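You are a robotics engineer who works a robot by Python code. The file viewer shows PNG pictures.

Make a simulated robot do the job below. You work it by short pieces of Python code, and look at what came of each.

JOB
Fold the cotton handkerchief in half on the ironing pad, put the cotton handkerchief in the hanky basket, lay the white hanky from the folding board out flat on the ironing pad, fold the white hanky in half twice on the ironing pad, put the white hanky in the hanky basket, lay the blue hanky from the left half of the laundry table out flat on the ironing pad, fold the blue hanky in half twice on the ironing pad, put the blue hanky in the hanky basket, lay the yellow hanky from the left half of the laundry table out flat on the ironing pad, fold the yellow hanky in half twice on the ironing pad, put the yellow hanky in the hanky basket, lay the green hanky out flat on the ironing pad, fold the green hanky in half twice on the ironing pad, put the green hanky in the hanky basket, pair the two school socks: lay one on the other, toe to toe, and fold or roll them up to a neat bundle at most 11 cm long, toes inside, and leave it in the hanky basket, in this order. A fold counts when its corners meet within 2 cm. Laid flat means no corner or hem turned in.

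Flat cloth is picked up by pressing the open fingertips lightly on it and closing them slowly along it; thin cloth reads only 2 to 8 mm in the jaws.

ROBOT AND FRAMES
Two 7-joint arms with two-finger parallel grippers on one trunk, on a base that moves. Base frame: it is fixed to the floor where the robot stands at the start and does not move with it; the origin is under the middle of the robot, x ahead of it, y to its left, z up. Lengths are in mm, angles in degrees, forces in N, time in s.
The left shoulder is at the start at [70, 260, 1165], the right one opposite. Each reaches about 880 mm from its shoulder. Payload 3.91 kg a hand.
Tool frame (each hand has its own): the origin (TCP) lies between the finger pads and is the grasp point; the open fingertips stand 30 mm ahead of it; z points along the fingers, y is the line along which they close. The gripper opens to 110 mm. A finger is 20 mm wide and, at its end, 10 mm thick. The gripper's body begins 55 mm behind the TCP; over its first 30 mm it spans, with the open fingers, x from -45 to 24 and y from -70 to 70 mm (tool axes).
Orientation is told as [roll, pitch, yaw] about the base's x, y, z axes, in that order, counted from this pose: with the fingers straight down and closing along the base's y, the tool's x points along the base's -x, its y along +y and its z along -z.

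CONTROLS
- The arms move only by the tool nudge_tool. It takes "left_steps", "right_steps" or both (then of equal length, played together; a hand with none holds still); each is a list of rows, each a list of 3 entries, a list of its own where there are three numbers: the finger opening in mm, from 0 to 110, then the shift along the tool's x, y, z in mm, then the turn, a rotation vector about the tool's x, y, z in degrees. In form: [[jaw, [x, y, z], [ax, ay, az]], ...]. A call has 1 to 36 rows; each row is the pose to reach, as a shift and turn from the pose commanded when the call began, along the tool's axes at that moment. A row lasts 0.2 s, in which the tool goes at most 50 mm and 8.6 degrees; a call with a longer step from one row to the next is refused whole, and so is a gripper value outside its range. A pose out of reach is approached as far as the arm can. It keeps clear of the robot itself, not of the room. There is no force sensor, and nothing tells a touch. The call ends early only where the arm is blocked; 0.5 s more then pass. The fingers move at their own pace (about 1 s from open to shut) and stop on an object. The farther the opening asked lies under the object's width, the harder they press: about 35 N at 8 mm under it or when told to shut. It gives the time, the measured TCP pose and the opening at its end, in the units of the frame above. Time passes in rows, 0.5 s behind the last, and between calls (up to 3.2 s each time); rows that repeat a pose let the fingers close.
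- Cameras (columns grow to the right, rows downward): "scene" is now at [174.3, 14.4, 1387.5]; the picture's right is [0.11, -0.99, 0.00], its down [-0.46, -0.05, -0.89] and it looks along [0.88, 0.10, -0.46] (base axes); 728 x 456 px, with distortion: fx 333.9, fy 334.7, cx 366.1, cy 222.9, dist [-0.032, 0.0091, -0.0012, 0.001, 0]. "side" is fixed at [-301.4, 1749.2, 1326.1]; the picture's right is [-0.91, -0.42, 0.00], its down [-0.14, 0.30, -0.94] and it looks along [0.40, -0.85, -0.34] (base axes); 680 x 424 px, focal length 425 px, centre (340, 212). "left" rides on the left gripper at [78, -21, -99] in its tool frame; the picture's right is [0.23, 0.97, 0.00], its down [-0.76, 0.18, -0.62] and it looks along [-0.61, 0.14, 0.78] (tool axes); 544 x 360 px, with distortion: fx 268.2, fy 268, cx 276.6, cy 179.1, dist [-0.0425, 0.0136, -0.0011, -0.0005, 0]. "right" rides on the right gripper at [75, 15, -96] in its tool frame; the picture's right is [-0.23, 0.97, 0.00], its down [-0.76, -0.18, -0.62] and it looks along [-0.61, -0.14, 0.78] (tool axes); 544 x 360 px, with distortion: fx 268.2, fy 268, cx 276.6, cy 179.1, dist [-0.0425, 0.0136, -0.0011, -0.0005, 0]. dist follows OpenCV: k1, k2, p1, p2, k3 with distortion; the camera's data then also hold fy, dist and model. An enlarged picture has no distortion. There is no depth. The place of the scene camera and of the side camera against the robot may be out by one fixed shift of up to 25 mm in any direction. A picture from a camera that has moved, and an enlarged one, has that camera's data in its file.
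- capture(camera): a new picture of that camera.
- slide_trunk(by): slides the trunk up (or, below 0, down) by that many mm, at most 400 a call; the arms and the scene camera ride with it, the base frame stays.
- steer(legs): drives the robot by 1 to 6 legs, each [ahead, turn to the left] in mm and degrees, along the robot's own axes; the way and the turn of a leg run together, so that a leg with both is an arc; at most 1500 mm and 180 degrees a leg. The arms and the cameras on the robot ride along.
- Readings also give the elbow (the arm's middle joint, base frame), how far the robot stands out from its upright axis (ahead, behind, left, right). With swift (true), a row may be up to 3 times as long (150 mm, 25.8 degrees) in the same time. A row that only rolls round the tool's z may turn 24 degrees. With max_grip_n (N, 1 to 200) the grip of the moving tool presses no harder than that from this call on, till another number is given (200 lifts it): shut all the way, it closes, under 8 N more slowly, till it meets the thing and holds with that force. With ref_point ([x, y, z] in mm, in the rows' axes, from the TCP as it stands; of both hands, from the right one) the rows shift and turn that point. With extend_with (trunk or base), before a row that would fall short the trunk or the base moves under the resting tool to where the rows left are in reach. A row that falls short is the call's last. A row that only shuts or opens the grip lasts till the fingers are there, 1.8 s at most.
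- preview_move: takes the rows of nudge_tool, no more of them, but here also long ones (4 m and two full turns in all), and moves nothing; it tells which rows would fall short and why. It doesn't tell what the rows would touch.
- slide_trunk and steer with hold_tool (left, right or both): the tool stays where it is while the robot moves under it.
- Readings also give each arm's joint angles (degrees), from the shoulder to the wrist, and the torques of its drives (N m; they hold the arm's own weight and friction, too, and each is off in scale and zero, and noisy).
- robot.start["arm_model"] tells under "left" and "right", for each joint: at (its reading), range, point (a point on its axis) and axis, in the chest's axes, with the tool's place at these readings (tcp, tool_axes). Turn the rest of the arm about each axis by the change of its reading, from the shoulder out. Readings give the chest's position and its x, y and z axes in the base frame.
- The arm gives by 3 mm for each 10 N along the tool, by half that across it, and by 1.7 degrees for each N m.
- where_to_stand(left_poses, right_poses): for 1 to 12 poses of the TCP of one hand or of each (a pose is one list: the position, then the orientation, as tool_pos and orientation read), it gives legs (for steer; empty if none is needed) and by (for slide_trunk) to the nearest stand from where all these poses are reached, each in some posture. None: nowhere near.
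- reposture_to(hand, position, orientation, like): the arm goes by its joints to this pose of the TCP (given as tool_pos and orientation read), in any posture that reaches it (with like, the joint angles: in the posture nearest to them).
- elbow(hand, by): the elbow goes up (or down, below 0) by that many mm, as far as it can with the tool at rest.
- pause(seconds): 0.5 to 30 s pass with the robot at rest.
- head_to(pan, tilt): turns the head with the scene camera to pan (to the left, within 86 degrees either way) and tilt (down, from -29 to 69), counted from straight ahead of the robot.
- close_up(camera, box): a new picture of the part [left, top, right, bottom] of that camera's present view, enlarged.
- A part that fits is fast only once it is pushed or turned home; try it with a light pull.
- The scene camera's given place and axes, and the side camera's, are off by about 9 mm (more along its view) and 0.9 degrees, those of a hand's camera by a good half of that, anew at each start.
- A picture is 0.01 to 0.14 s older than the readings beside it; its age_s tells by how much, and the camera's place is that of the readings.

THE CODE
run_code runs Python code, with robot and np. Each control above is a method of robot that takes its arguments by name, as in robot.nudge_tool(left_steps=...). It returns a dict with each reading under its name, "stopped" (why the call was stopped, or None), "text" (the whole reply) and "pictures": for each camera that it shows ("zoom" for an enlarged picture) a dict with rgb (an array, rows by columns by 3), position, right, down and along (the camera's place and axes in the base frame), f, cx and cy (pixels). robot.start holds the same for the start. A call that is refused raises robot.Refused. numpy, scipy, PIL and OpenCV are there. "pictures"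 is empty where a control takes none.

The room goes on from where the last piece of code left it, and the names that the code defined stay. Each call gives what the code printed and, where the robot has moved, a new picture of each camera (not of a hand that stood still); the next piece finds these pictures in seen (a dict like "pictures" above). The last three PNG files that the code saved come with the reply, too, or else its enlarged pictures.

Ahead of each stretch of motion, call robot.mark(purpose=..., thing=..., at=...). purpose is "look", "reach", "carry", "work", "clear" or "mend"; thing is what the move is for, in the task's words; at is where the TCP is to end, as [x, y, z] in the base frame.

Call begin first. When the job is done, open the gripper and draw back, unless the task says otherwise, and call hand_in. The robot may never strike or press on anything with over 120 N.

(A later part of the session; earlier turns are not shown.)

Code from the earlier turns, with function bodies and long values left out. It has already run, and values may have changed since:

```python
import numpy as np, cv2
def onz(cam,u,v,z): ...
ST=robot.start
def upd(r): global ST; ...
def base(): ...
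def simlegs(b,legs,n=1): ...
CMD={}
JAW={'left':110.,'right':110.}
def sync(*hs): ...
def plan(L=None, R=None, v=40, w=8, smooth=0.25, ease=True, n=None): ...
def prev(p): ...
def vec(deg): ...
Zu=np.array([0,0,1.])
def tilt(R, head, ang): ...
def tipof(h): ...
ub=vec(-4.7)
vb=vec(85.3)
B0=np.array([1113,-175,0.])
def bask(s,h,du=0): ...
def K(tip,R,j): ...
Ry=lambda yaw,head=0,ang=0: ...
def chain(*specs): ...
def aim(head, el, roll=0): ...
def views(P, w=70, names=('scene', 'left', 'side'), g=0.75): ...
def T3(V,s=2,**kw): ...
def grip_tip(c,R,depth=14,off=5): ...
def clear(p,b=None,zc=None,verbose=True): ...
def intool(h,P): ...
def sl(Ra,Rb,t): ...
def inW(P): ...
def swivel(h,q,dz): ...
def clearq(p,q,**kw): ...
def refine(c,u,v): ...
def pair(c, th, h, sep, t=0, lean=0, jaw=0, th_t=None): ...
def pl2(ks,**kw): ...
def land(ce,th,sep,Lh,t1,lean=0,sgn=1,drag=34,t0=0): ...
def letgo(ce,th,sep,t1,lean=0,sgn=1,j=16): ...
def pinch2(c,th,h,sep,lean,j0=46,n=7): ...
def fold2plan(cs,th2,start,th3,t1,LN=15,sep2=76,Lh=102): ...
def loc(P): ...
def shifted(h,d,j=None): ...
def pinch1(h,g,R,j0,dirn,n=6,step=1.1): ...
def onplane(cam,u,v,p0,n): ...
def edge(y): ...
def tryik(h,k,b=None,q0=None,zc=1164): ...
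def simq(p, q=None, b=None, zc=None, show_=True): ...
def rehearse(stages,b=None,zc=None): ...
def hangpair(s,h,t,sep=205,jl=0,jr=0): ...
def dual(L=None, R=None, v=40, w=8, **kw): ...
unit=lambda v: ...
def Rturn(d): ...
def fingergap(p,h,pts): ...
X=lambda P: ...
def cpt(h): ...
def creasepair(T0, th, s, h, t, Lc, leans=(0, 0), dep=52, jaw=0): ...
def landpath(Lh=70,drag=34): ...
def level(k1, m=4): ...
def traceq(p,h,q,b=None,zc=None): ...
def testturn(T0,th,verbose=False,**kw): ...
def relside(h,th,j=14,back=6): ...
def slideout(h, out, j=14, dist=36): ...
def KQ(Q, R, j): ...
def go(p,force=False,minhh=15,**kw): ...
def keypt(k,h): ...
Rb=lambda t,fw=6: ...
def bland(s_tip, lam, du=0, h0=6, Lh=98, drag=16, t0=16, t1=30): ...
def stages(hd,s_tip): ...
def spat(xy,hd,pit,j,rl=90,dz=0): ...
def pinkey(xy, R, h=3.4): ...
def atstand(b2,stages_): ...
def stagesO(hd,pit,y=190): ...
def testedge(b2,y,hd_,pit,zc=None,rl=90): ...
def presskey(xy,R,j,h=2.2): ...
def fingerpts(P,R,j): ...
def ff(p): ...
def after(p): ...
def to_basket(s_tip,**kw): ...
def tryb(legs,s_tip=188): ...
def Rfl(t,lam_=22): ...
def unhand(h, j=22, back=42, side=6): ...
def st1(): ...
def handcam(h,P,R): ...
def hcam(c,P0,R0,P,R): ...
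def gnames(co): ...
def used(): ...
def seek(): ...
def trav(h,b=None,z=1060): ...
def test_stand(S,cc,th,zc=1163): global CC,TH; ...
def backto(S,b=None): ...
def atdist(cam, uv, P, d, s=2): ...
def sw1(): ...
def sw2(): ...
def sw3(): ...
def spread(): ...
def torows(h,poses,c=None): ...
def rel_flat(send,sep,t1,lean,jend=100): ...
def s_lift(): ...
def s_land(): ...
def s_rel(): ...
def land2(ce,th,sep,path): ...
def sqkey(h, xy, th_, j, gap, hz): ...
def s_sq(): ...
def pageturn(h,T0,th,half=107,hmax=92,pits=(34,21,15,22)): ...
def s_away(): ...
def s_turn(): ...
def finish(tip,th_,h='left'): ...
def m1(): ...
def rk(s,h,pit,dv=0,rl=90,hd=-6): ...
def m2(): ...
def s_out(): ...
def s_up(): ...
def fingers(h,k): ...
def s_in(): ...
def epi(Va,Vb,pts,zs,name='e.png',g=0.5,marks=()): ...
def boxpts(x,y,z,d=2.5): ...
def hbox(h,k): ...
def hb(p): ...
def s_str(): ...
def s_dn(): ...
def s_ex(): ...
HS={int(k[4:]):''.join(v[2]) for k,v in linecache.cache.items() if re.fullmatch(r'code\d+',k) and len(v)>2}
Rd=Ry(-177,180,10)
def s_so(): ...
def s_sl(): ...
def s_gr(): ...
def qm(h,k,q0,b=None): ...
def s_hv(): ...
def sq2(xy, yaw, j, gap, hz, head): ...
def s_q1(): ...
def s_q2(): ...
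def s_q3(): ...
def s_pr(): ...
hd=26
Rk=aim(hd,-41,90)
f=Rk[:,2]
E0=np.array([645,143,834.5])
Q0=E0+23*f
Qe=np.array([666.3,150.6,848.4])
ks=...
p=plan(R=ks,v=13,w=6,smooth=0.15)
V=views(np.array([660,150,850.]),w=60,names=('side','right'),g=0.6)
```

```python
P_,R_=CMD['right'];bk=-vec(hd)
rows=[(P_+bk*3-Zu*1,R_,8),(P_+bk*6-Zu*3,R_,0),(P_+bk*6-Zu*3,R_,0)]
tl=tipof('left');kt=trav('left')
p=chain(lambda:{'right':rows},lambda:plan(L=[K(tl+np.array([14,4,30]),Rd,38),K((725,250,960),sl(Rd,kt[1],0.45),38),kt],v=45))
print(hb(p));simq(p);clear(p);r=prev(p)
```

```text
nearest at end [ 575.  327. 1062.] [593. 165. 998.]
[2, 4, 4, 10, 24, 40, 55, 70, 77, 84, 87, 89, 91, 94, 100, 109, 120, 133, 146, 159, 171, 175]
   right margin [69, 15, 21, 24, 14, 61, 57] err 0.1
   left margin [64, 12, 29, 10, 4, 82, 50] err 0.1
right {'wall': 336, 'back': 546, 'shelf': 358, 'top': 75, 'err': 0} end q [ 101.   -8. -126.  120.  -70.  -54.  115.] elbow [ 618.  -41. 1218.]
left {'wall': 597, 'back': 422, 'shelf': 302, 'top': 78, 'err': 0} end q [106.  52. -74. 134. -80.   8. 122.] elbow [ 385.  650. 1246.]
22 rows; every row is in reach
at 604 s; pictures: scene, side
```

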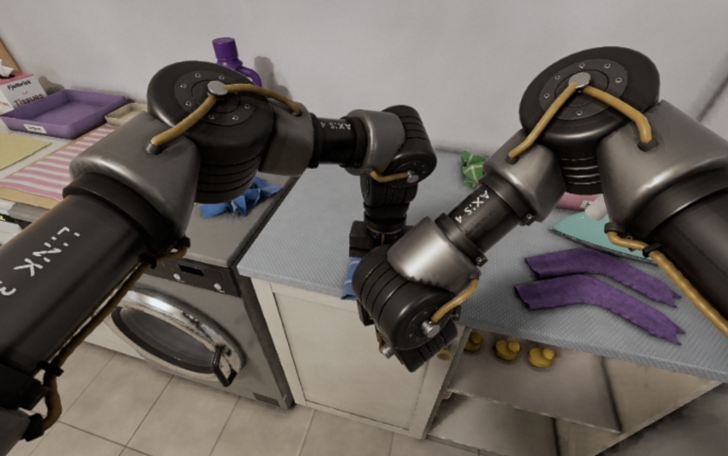

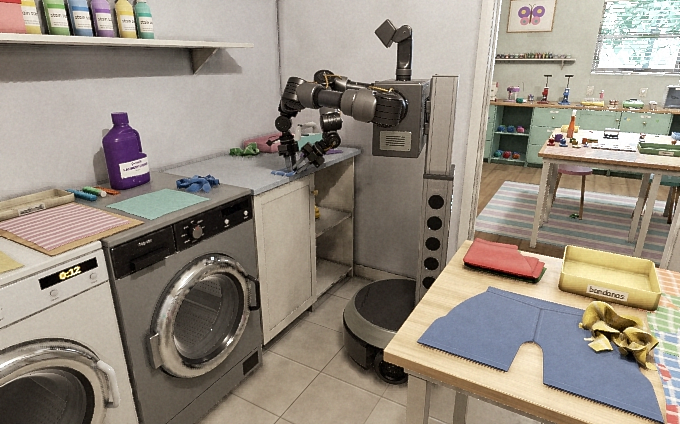

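```python
robot.mark(purpose='reach',thing='blue hanky (folded): close on its edge',at=[float(x) for x in rows[-1][0].round(0)])
go(p,minhh=-10)
V=views(np.array([690,150,850.]),w=75,names=('side','right'),g=0.6)
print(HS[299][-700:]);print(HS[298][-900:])
```

```text
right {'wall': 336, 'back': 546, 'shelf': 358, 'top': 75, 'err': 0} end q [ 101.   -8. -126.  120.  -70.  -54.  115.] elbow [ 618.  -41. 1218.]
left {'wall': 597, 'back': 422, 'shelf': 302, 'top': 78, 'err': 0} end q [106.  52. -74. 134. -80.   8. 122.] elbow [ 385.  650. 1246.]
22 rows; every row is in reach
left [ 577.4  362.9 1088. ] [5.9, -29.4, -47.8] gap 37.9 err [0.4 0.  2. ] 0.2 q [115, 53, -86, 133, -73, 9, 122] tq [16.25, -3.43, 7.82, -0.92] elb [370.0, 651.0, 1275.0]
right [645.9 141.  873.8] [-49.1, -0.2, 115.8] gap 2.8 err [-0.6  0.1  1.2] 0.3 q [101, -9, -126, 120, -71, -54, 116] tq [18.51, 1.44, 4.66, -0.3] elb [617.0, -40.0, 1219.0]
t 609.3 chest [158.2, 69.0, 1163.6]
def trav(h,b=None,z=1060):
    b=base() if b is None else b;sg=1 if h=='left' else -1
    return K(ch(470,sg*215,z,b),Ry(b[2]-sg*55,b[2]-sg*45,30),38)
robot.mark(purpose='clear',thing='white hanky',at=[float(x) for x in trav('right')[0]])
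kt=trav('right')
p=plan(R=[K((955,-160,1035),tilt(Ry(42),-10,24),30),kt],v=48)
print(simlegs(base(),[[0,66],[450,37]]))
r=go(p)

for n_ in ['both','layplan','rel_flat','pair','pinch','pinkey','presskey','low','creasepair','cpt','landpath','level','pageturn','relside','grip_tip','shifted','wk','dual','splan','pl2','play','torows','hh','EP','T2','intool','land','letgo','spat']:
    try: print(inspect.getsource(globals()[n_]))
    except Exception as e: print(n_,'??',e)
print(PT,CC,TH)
at 609 s; pictures: scene, right, left, side, v_side.png, v_right.png
```

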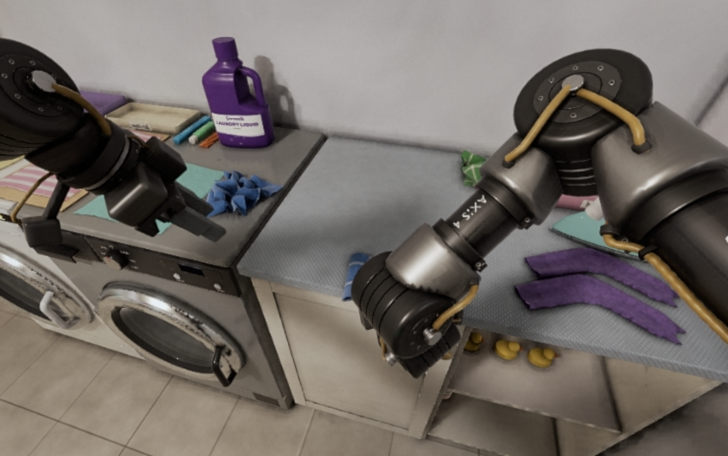

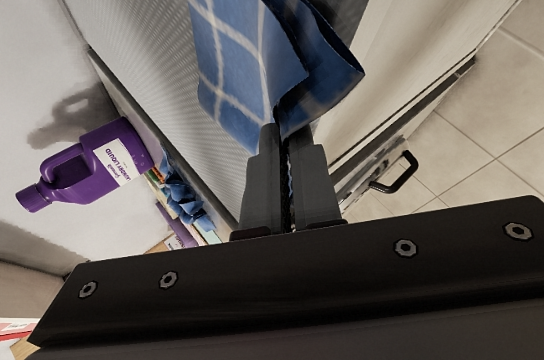

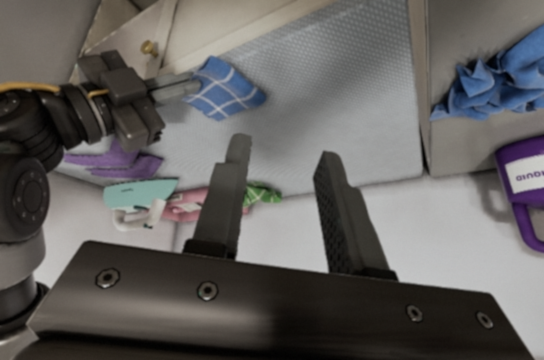

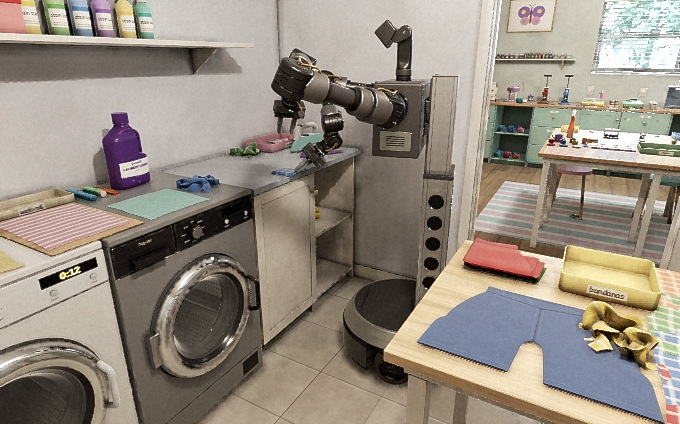

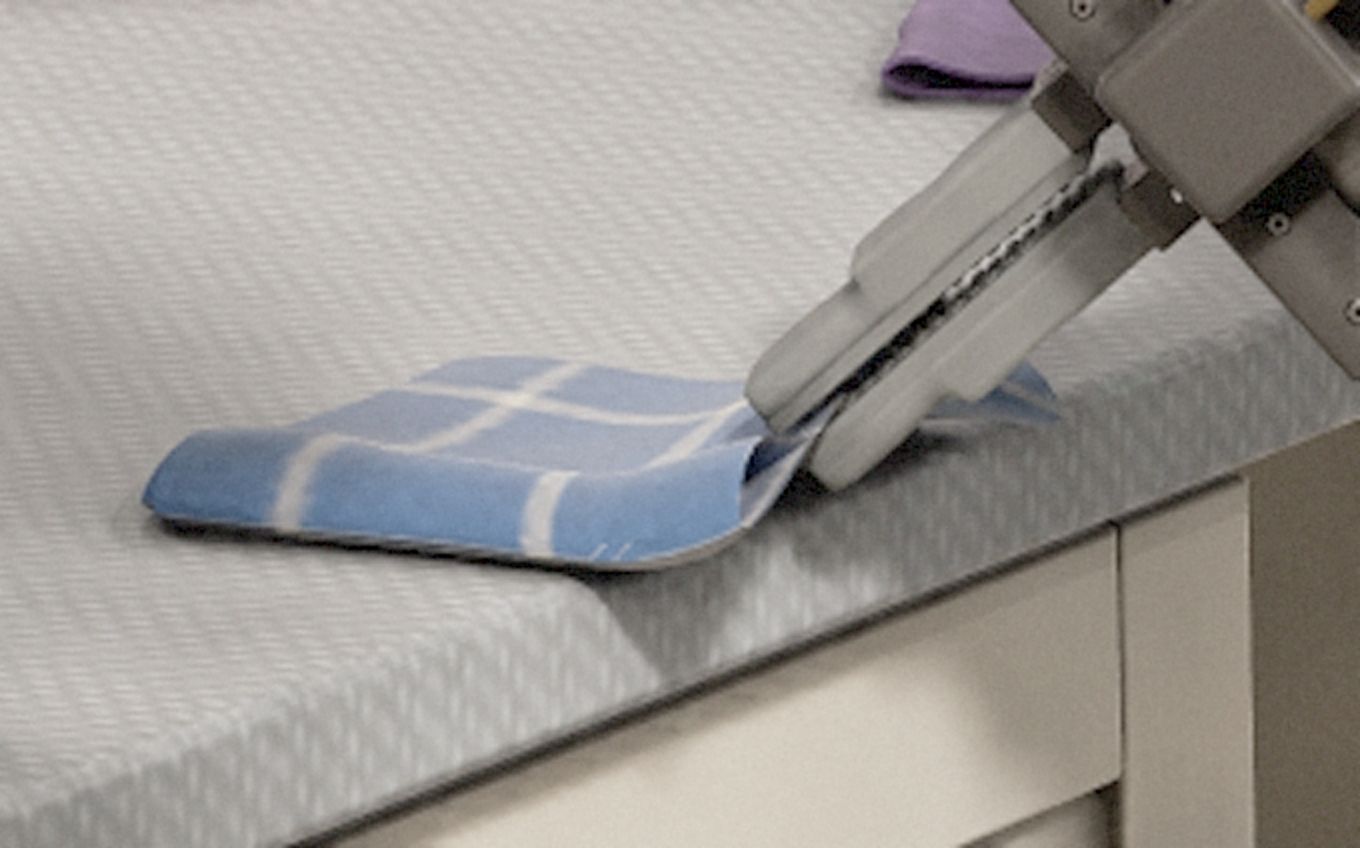

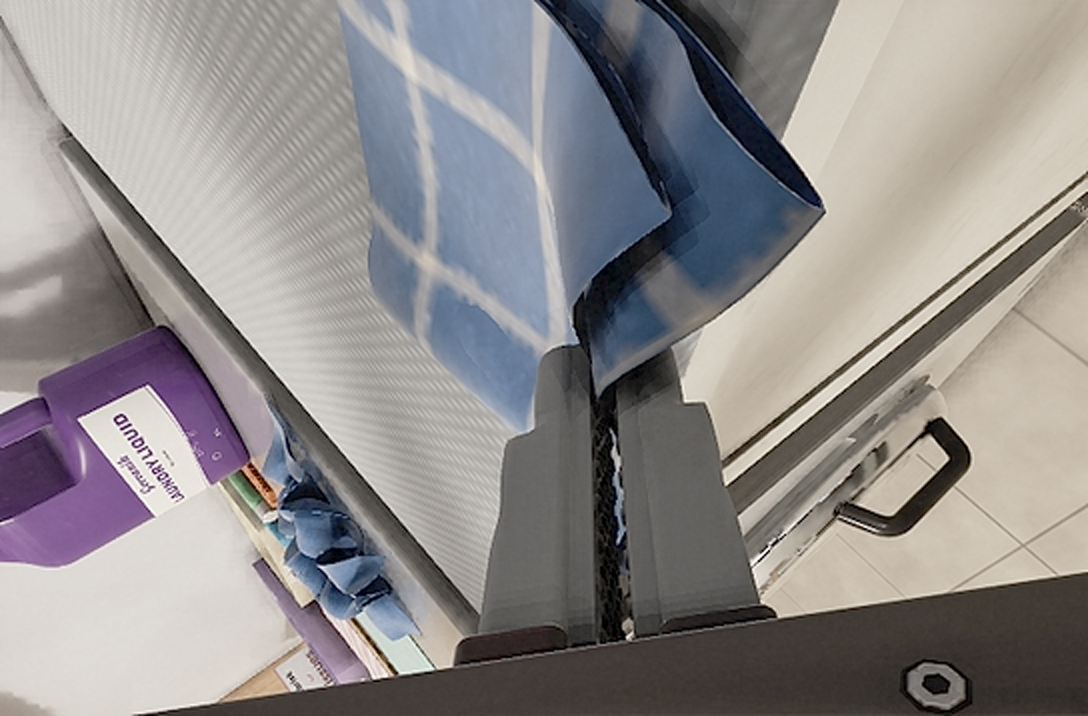

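```python
V=views(tipof('right')+np.array([-6,-2,5]),w=22,names=('side','right','left'),g=0.5)
```

```text
at 609 s; pictures: v_side.png, v_right.png, v_left.png
```

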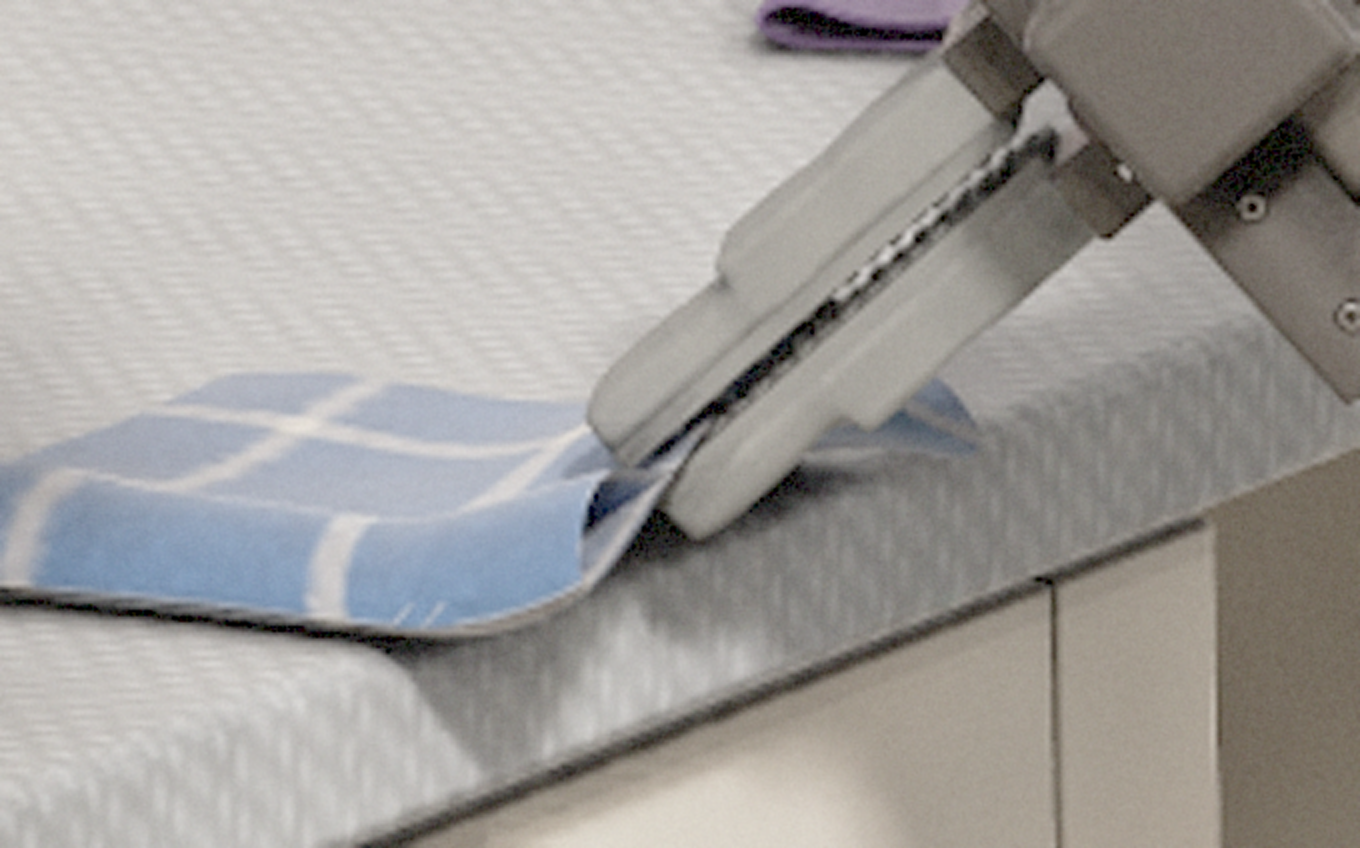

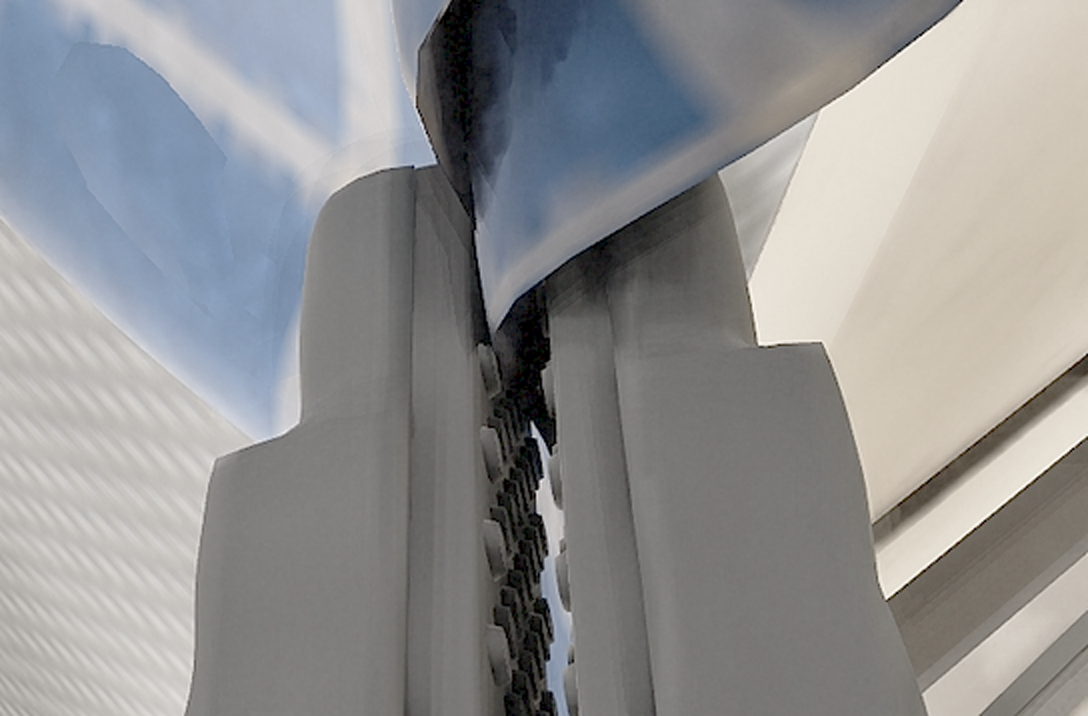

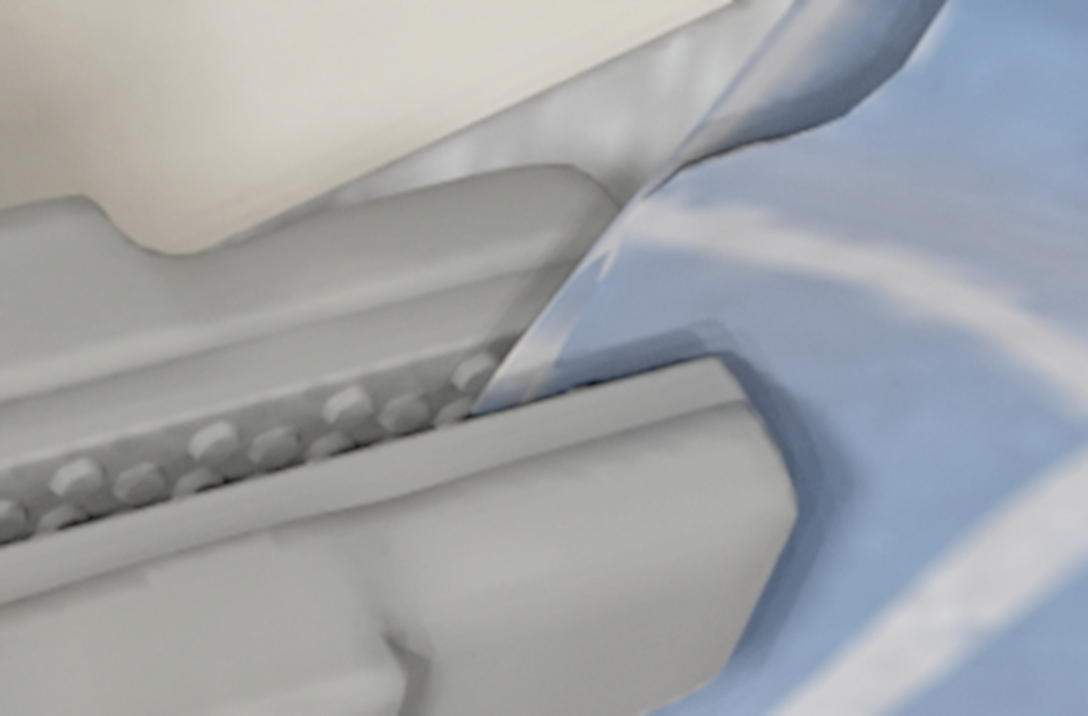

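```python
lam=26
Rhang=tilt(tilt(Ry(80),80,lam),-10,14)
liftk=[K((676,150,885),aim(hd,-50,90),0),K((715,140,955),sl(aim(hd,-50,90),Rhang,0.7),0),K((755,95,1020),Rhang,0)]
legs=[[186,13]];print(simlegs(base(),legs)[-1])
def tryb(legs,s_tip,lk=liftk,t=30):
    sv2=dict(CMD),dict(JAW),{h:ST[h+'_joint angles'] for h in CMD}
    try:
        p=plan(R=lk,v=35);q=simq(p,show_=False);after(p);ST['right_joint angles']=q['right']
        b2=simlegs(base(),legs)[-1];print('====',b2.round(0))
        atstand(b2,[('carry',lambda:plan(R=to_b(s_tip)[0],v=42)),('land',lambda:plan(R=to_b(s_tip)[1][:3]+[K(bask(s_tip-4,19),Rfl(t,lam),0)],v=22))])
    finally:
        CMD.update(sv2[0]);JAW.update(sv2[1])
        for h in CMD: ST[h+'_joint angles']=sv2[2][h]
def to_b(s_tip,**kw):
    ks=bland(s_tip,lam,**kw);R0_=CMD['right'][1];t1=ks[0][0]+30*ks[0][1][:,2]
    return [K((1060,-100,1025),sl(R0_,ks[0][1],0.5),0),K(t1+np.array([-8,85,30]),sl(R0_,ks[0][1],0.88),0),ks[0]],ks[1:]
tryb(legs,119)
print(B0,ub,vb,bask(0,0),bask(115,0),bask(345,0))
```

```text
[337.12277793 118.34041103  21.91692476]
==== [337. 118.  22.]
carry 18 rows, hh 270
right {'wall': 82, 'back': 105, 'shelf': 80, 'top': 173, 'err': 0} end q [ 124.   73. -124.   71.  -73.  -14.  106.] elbow [ 743. -382. 1223.]
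   right margin [43, 49, 23, 32, 7, 100, 63] err 0.4
land 10 rows, hh 709
right {'wall': 86, 'back': 60, 'shelf': 199, 'top': 57, 'err': 0} end q [ 102.   47. -130.   62.  -74.   -7.  106.] elbow [ 849. -238. 1202.]
   right margin [48, 70, 17, 60, 10, 101, 60] err 0.2
[1113. -175.    0.] [ 0.99663739 -0.08193851  0.        ] [0.08193851 0.99663739 0.        ] [1113. -175.  843.] [1103.57707151 -289.61329948  843.        ] [1084.73121452 -518.83989845  843.        ]
at 609 s; pictures: none, as the robot has not moved
```

```python
robot.mark(purpose='carry',thing='blue hanky (folded)',at=[float(x) for x in K(bask(115,19),Rfl(30,lam),0)[0].round(0)])
go(plan(R=liftk,v=35))
upd(robot.steer(legs=legs));sync();print(base())
upd(robot.head_to(pan=-48,tilt=36))
V=views(bask(180,10),150,('scene','side'))
Vh=views(tipof('right')-Zu*55,100,('left',))
```

```text
right {'wall': 205, 'back': 442, 'shelf': 309, 'top': 83, 'err': 0} end q [ 115.   24. -105.  104.  -56.    3.   99.] elbow [ 612. -249. 1306.]
9 rows; every row is in reach
left [ 577.3  363.2 1087.6] [5.9, -29.5, -47.8] gap 37.9 err [0.3 0.3 1.6] 0.2 q [115, 53, -86, 134, -73, 8, 122] tq [16.71, -4.22, 6.9, -2.16] elb [370.0, 651.0, 1275.0]
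right [ 745.    83.8 1046.7] [-15.5, -24.8, 86.5] gap 2.6 err [-1.3  0.6  0.5] 0.4 q [115, 23, -105, 104, -56, 3, 100] tq [21.62, -0.95, 7.11, -3.22] elb [612.0, -247.0, 1307.0]
t 611.6 chest [158.1, 69.3, 1165.0]
[342.4        120.6         21.99399068]
at 616 s; pictures: scene, right, left, side, v_scene.png, v_side.png, v_left.png
```

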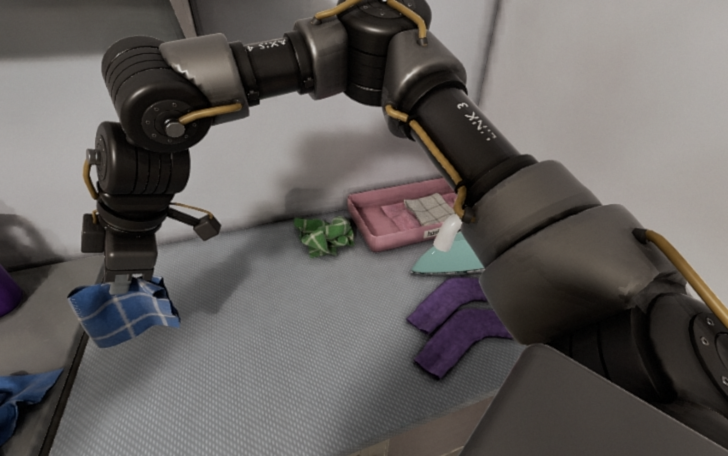

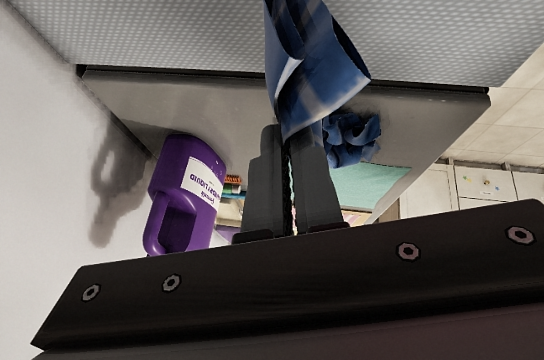

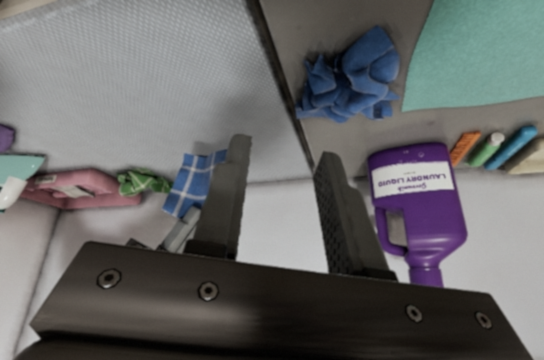

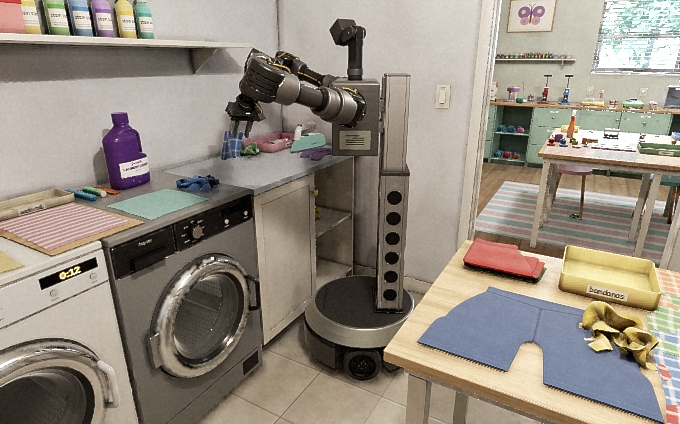

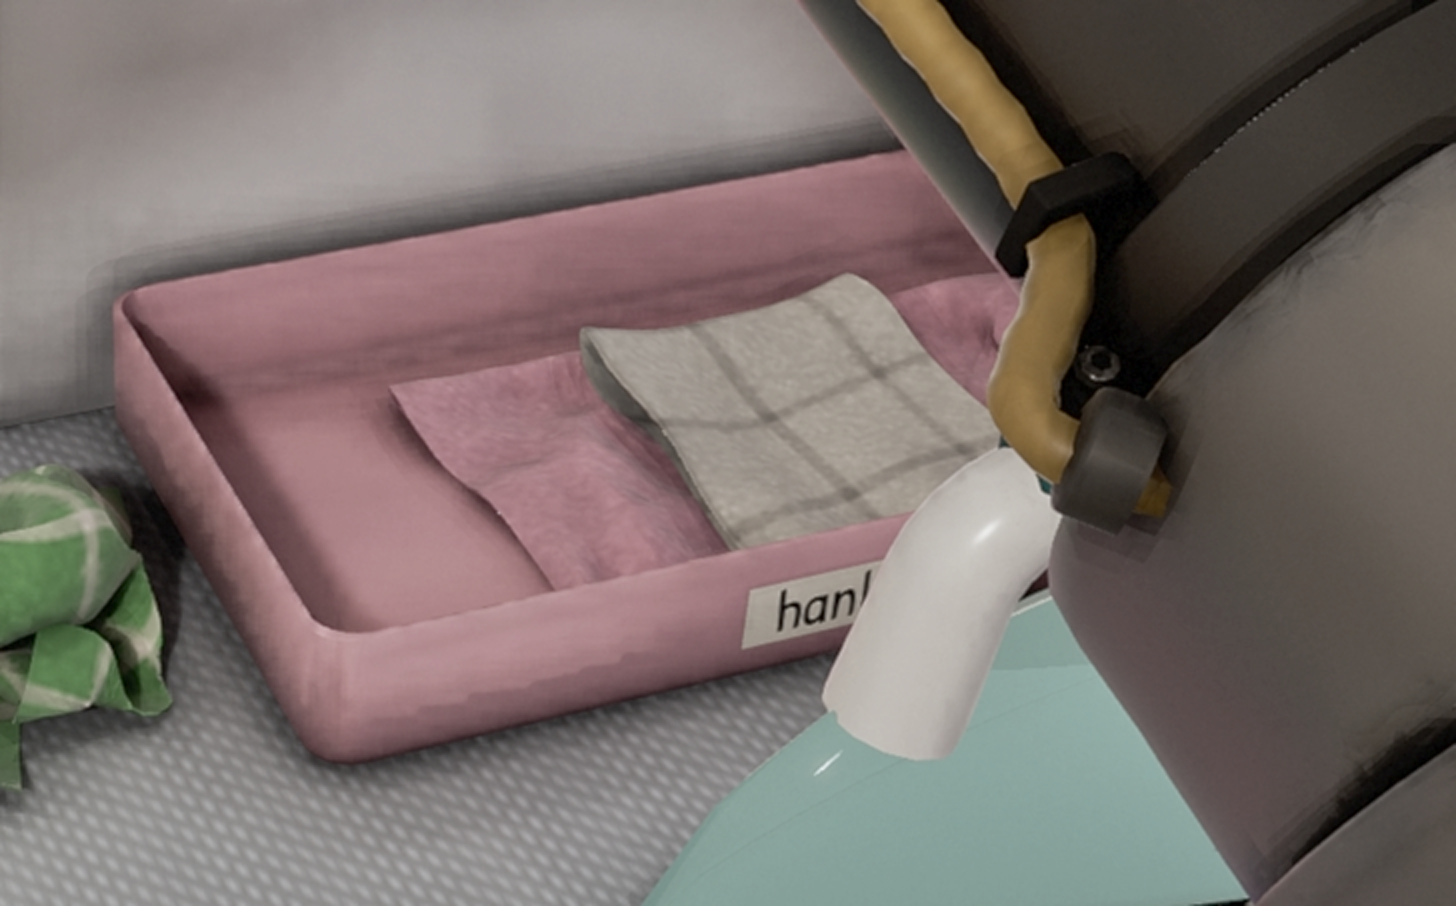

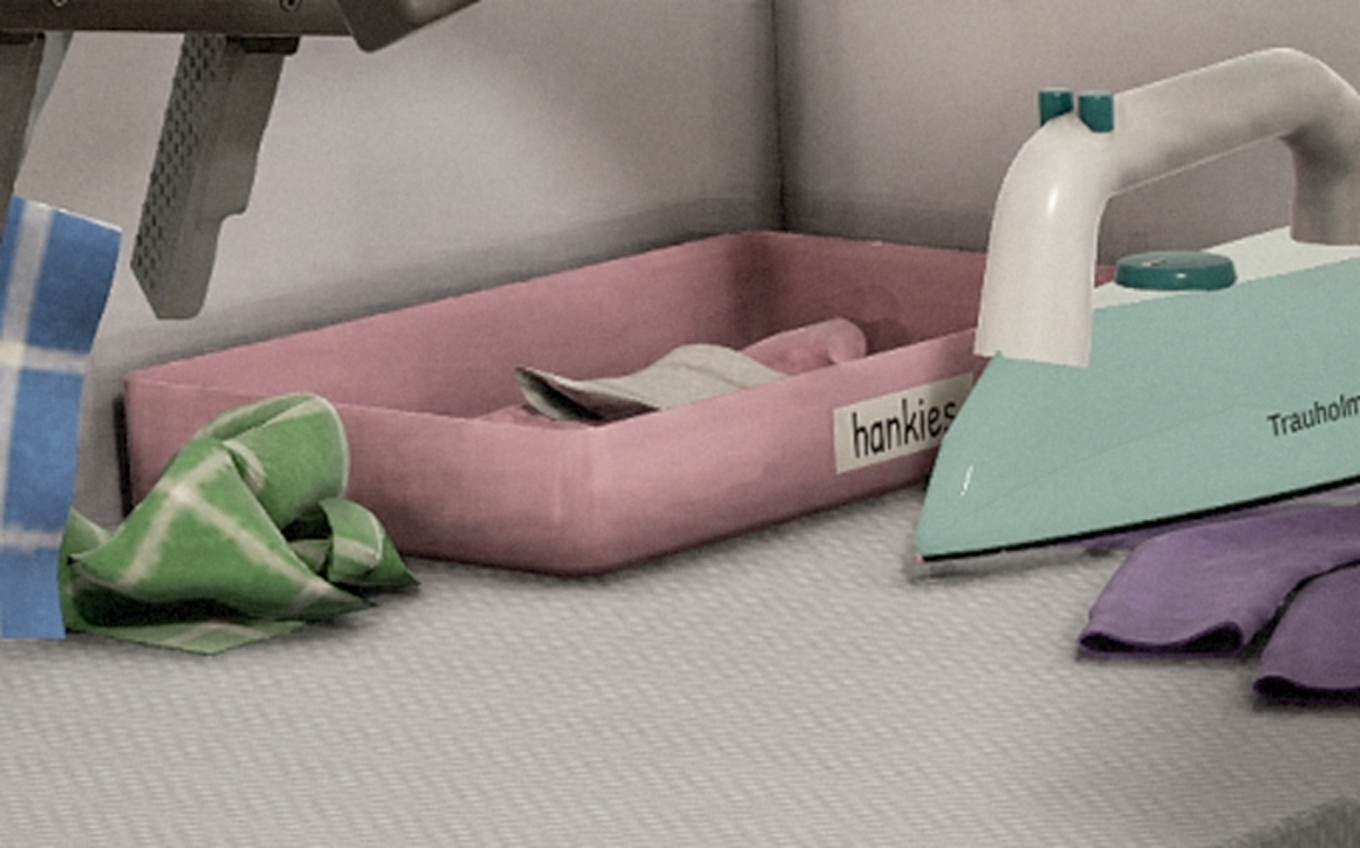

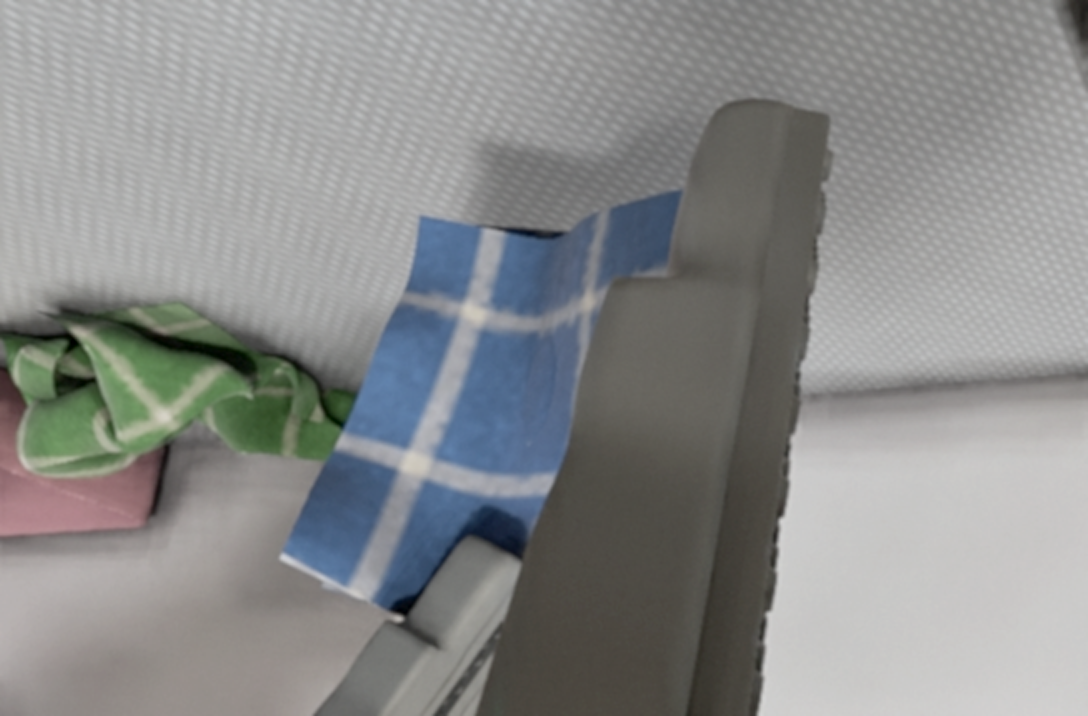

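```python
def sb(P): d=np.array(P,float)-B0;return np.array([-d@vb,d@ub,P[2]-843]).round(0)
print('white raised corner',sb(T3(V,scene=(581,330),side=(516,368))[0]),'far end',sb(T3(V,scene=(850,274),side=(705,345))[0]))
print('white hem',[sb(onz(V['scene'],u/2,v/2,853)) for u,v in((900,325),(990,425))],'white near edge',[sb(onz(V['scene'],u/2,v/2,855)) for u,v in((665,425),(735,548))])
s_tip=162
ks,rest=to_b(s_tip,h0=12)
p=plan(R=ks,v=42)
rehearse([('carry',lambda:plan(R=ks,v=42)),('land',lambda:plan(R=rest[:3]+[K(bask(s_tip-4,25),Rfl(36,lam),0)],v=22))])
go(p)
V=views(tipof('right')-Zu*70,110,('scene','side'))
```

```text
white raised corner [151.  53.  33.] far end [261.  60.  26.]
white hem [array([277.,  54.,  10.]), array([272., -11.,  10.])] white near edge [array([168.,  22.,  12.]), array([157., -47.,  12.])]
carry 19 rows, hh 269
right {'wall': 58, 'back': 105, 'shelf': 79, 'top': 179, 'err': 0} end q [ 125.   76. -123.   65.  -72.  -14.   98.] elbow [ 734. -392. 1218.]
   right margin [40, 49, 24, 31, 5, 100, 64] err 0.5
land 10 rows, hh 725
right {'wall': 64, 'back': 65, 'shelf': 215, 'top': 52, 'err': 0} end q [ 103.   51. -131.   65.  -74.  -15.  106.] elbow [ 843. -261. 1202.]
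   right margin [46, 71, 16, 63, 10, 100, 66] err 0.3
right {'wall': 58, 'back': 105, 'shelf': 79, 'top': 179, 'err': 0} end q [ 125.   76. -123.   65.  -72.  -14.   98.] elbow [ 734. -392. 1218.]
19 rows; every row is in reach
left [ 682.8  500.4 1087.5] [5.9, -29.5, -34.7] gap 37.9 err [-1.5 -1.2  1. ] 0.1 q [115, 53, -86, 134, -73, 8, 122] tq [16.41, -4.13, 8.01, -2.37] elb [416.0, 734.0, 1275.1]
right [1075.6 -447.3 1005. ] [-17.5, -25.2, 2.6] gap 2.6 err [-2.  -1.7  0.1] 0.4 q [125, 77, -122, 65, -72, -14, 97] tq [11.82, -14.1, 7.15, -1.03] elb [732.0, -394.0, 1216.0]
t 619.9 chest [341.0, 119.2, 1165.1]
at 621 s; pictures: scene, right, side, v_scene.png, v_side.png
```

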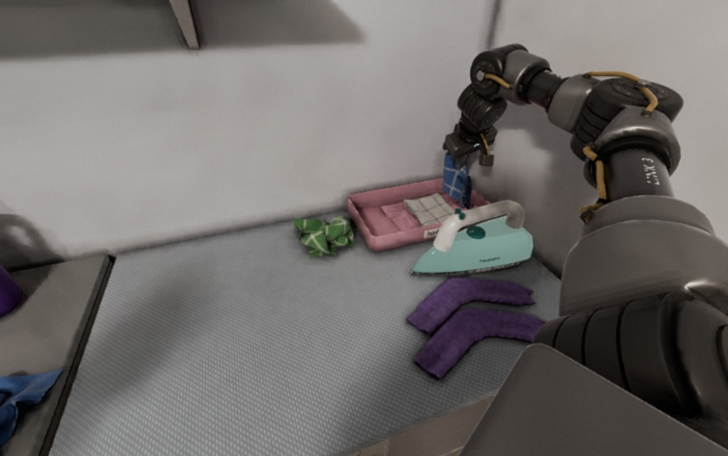

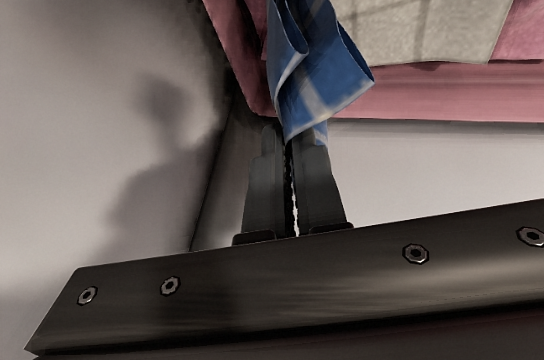

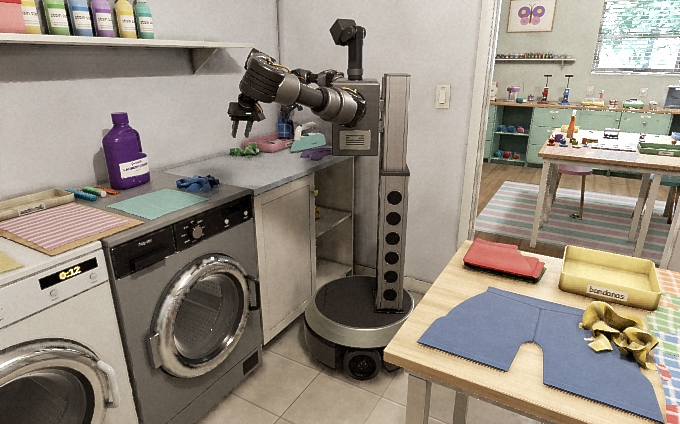

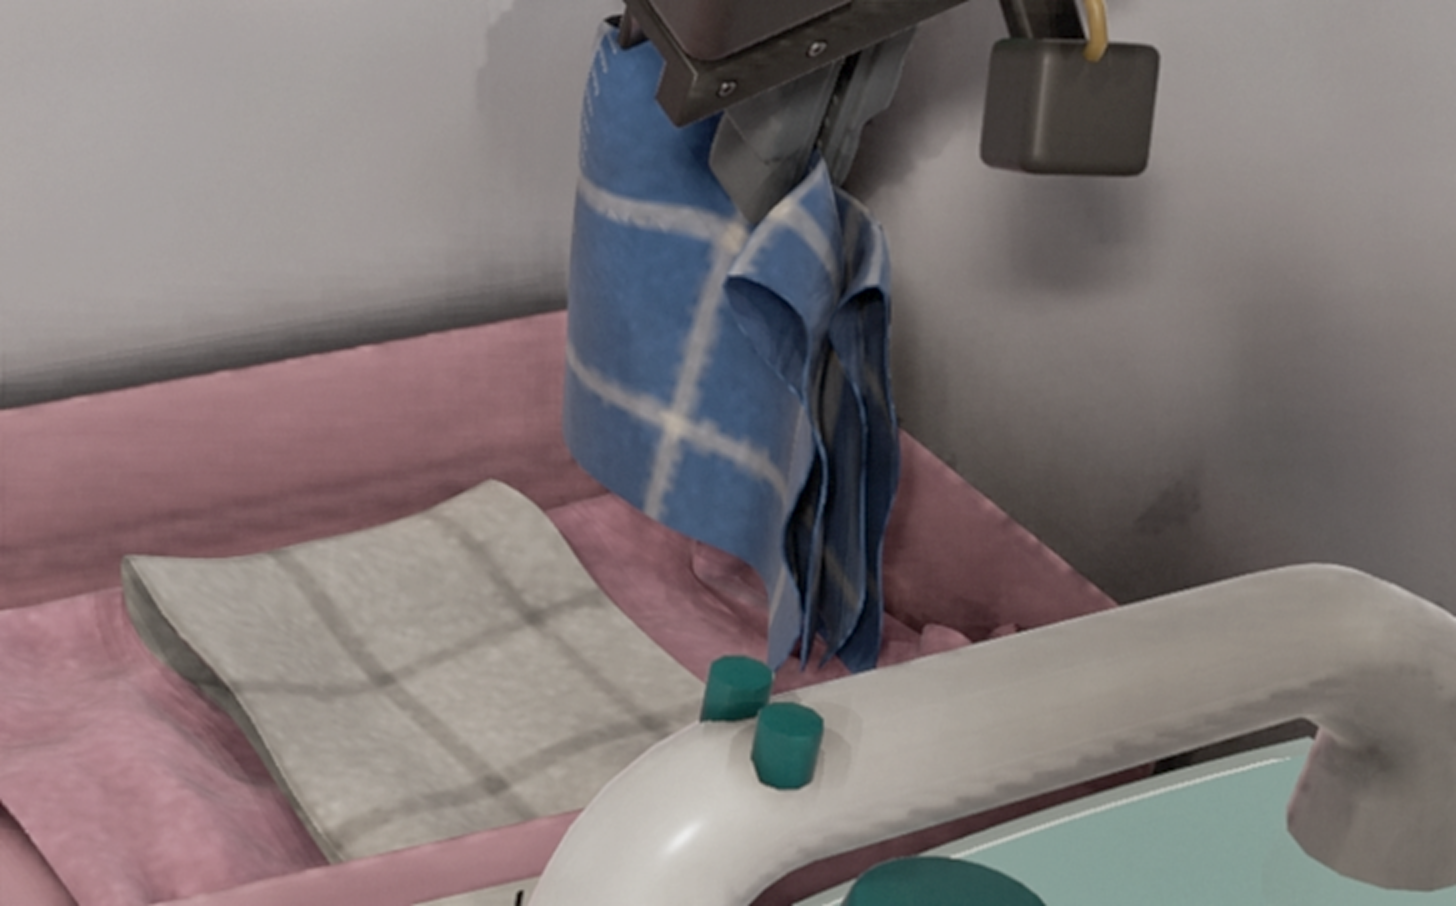

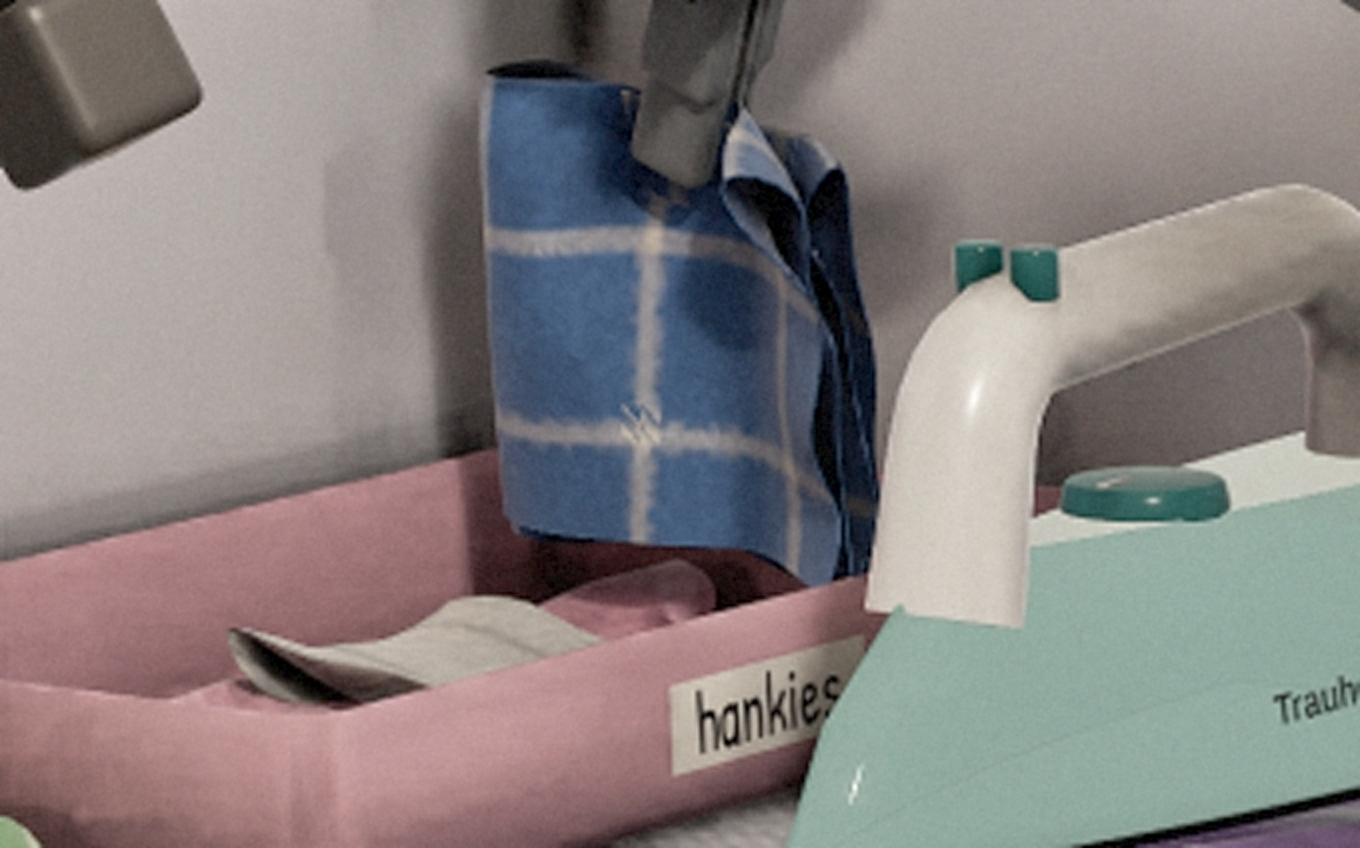

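```python
print('tip',sb(tipof('right')))
for nm,a,b in[('far bottom',(566,440),(508,520)),('stripe bottom',(650,517),(640,540)),('top near low',(727,278),(722,180)),('top near up',(880,290),(838,170)),('cross',(672,425),(643,432)),('cross2',(790,490),(790,470))]:
    q,e=T3(V,scene=a,side=b);print(nm,sb(q),e)
q=T3(V,scene=(790,490),side=(790,470))[0]
print('corner low1',[sb(x) for x in atdist(V['scene'],(775,670),q,33)[:2]])
V2=views(tipof('right')-Zu*100-ub*45,35,('scene',),g=0.5)
```

```text
tip [280.  -0. 136.]
far bottom [274.  58.  41.] [0.0, 0.0]
stripe bottom [275.  17.  40.] [1.8, 1.8]
top near low [238. -42. 141.] [1.5, 1.5]
top near up [265. -58. 141.] [1.5, 1.5]
cross [273.  13.  69.] [1.6, 1.6]
cross2 [291. -16.  60.] [5.3, 5.3]
corner low1 [array([278., -32.,  28.]), array([278., -32.,  28.])]
at 621 s; pictures: v_scene.png
```

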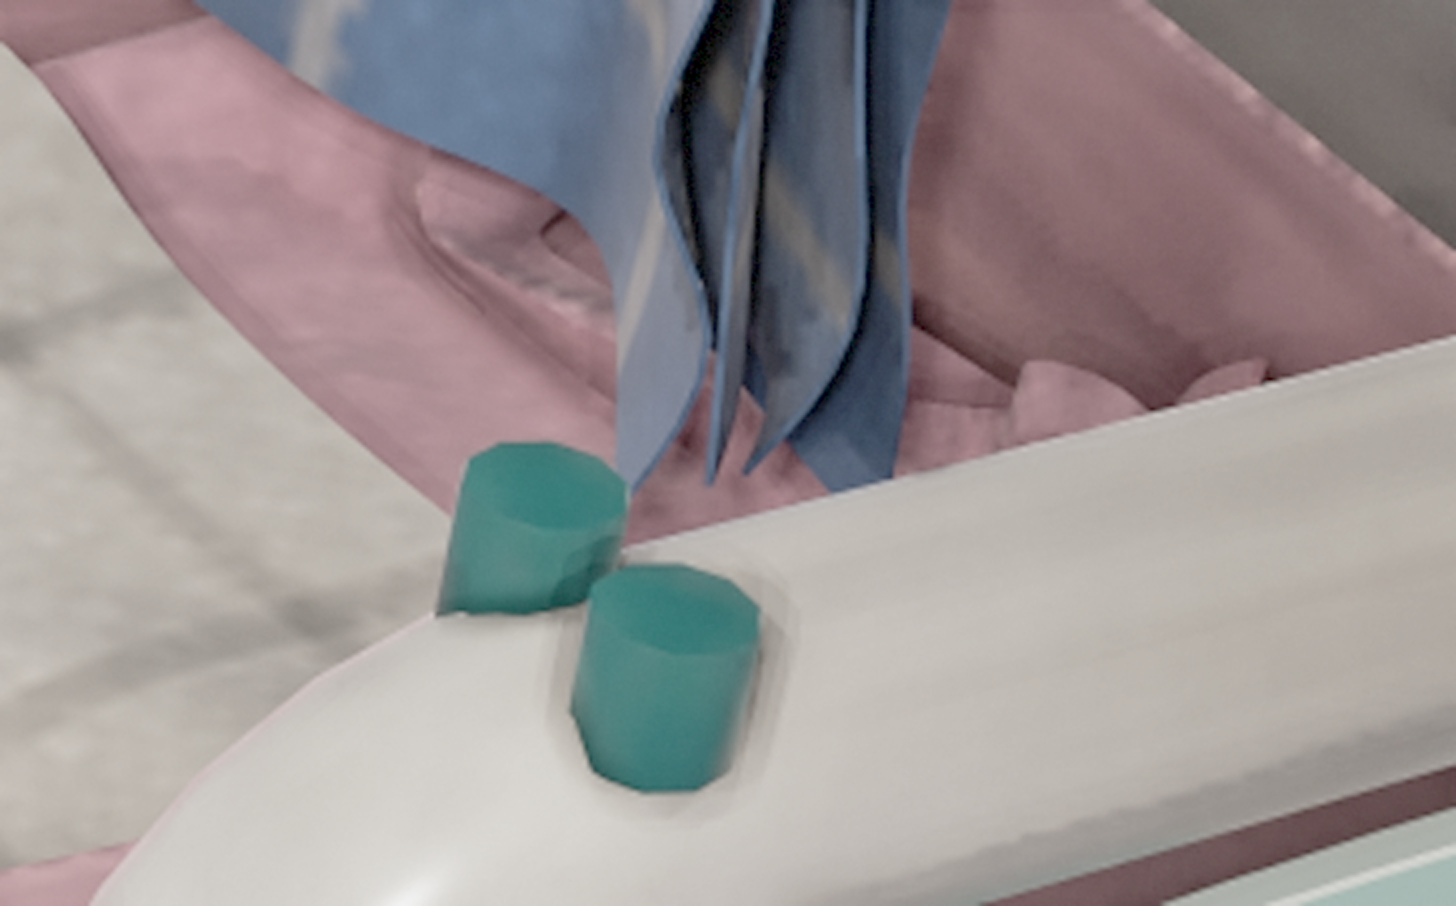

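```python
def bl2(path,lam_,t0=16,t1=30,du=0):
    Rhang=tilt(tilt(Ry(-4.7),-4.7,lam_),-94.7,t0);Rflat=aim(-94.7+lam_,t1-90,90)
    return [K(bask(s,h,du),sl(Rhang,Rflat,f),0) for s,h,f in path]
lb=bl2([(263,127,0),(250,119,0.05),(226,111,0.15),(196,92,0.3),(166,62,0.55),(144,38,0.8),(132,26,1)],lam,du=2)
rehearse([('a',lambda:plan(R=lb[:4],v=18)),('b',lambda:plan(R=lb[4:],v=20))])
go(plan(R=lb[:4],v=18))
V=views(bask(225,45,-10),80,('scene','side'),g=0.6)
```

```text
a 7 rows, hh 779
right {'wall': 66, 'back': 89, 'shelf': 213, 'top': 133, 'err': 0} end q [ 115.   67. -124.   72.  -73.  -14.  108.] elbow [ 779. -350. 1222.]
   right margin [46, 71, 23, 64, 11, 100, 64] err 0.4
b 6 rows, hh 722
right {'wall': 126, 'back': 58, 'shelf': 198, 'top': 64, 'err': 0} end q [ 103.   50. -128.   62.  -75.   -9.  103.] elbow [ 847. -253. 1203.]
   right margin [56, 73, 19, 60, 9, 101, 64] err 0.3
right {'wall': 66, 'back': 89, 'shelf': 213, 'top': 133, 'err': 0} end q [ 115.   67. -124.   72.  -73.  -14.  108.] elbow [ 779. -350. 1222.]
7 rows; every row is in reach
left [ 682.9  500.4 1087.4] [5.9, -29.5, -34.7] gap 37.9 err [-1.4 -1.2  0.9] 0.1 q [115, 53, -86, 134, -73, 8, 122] tq [16.99, -3.24, 7.55, -2.88] elb [416.0, 734.0, 1275.1]
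right [1087.1 -361.3  961.2] [-22.4, -18.0, 9.3] gap 2.6 err [-1.6 -0.7 -0.2] 0.1 q [116, 68, -125, 72, -73, -14, 108] tq [15.42, -9.56, 6.43, -2.18] elb [777.0, -352.0, 1223.0]
t 622.8 chest [341.1, 119.3, 1165.0]
at 623 s; pictures: scene, right, side, v_scene.png, v_side.png
```

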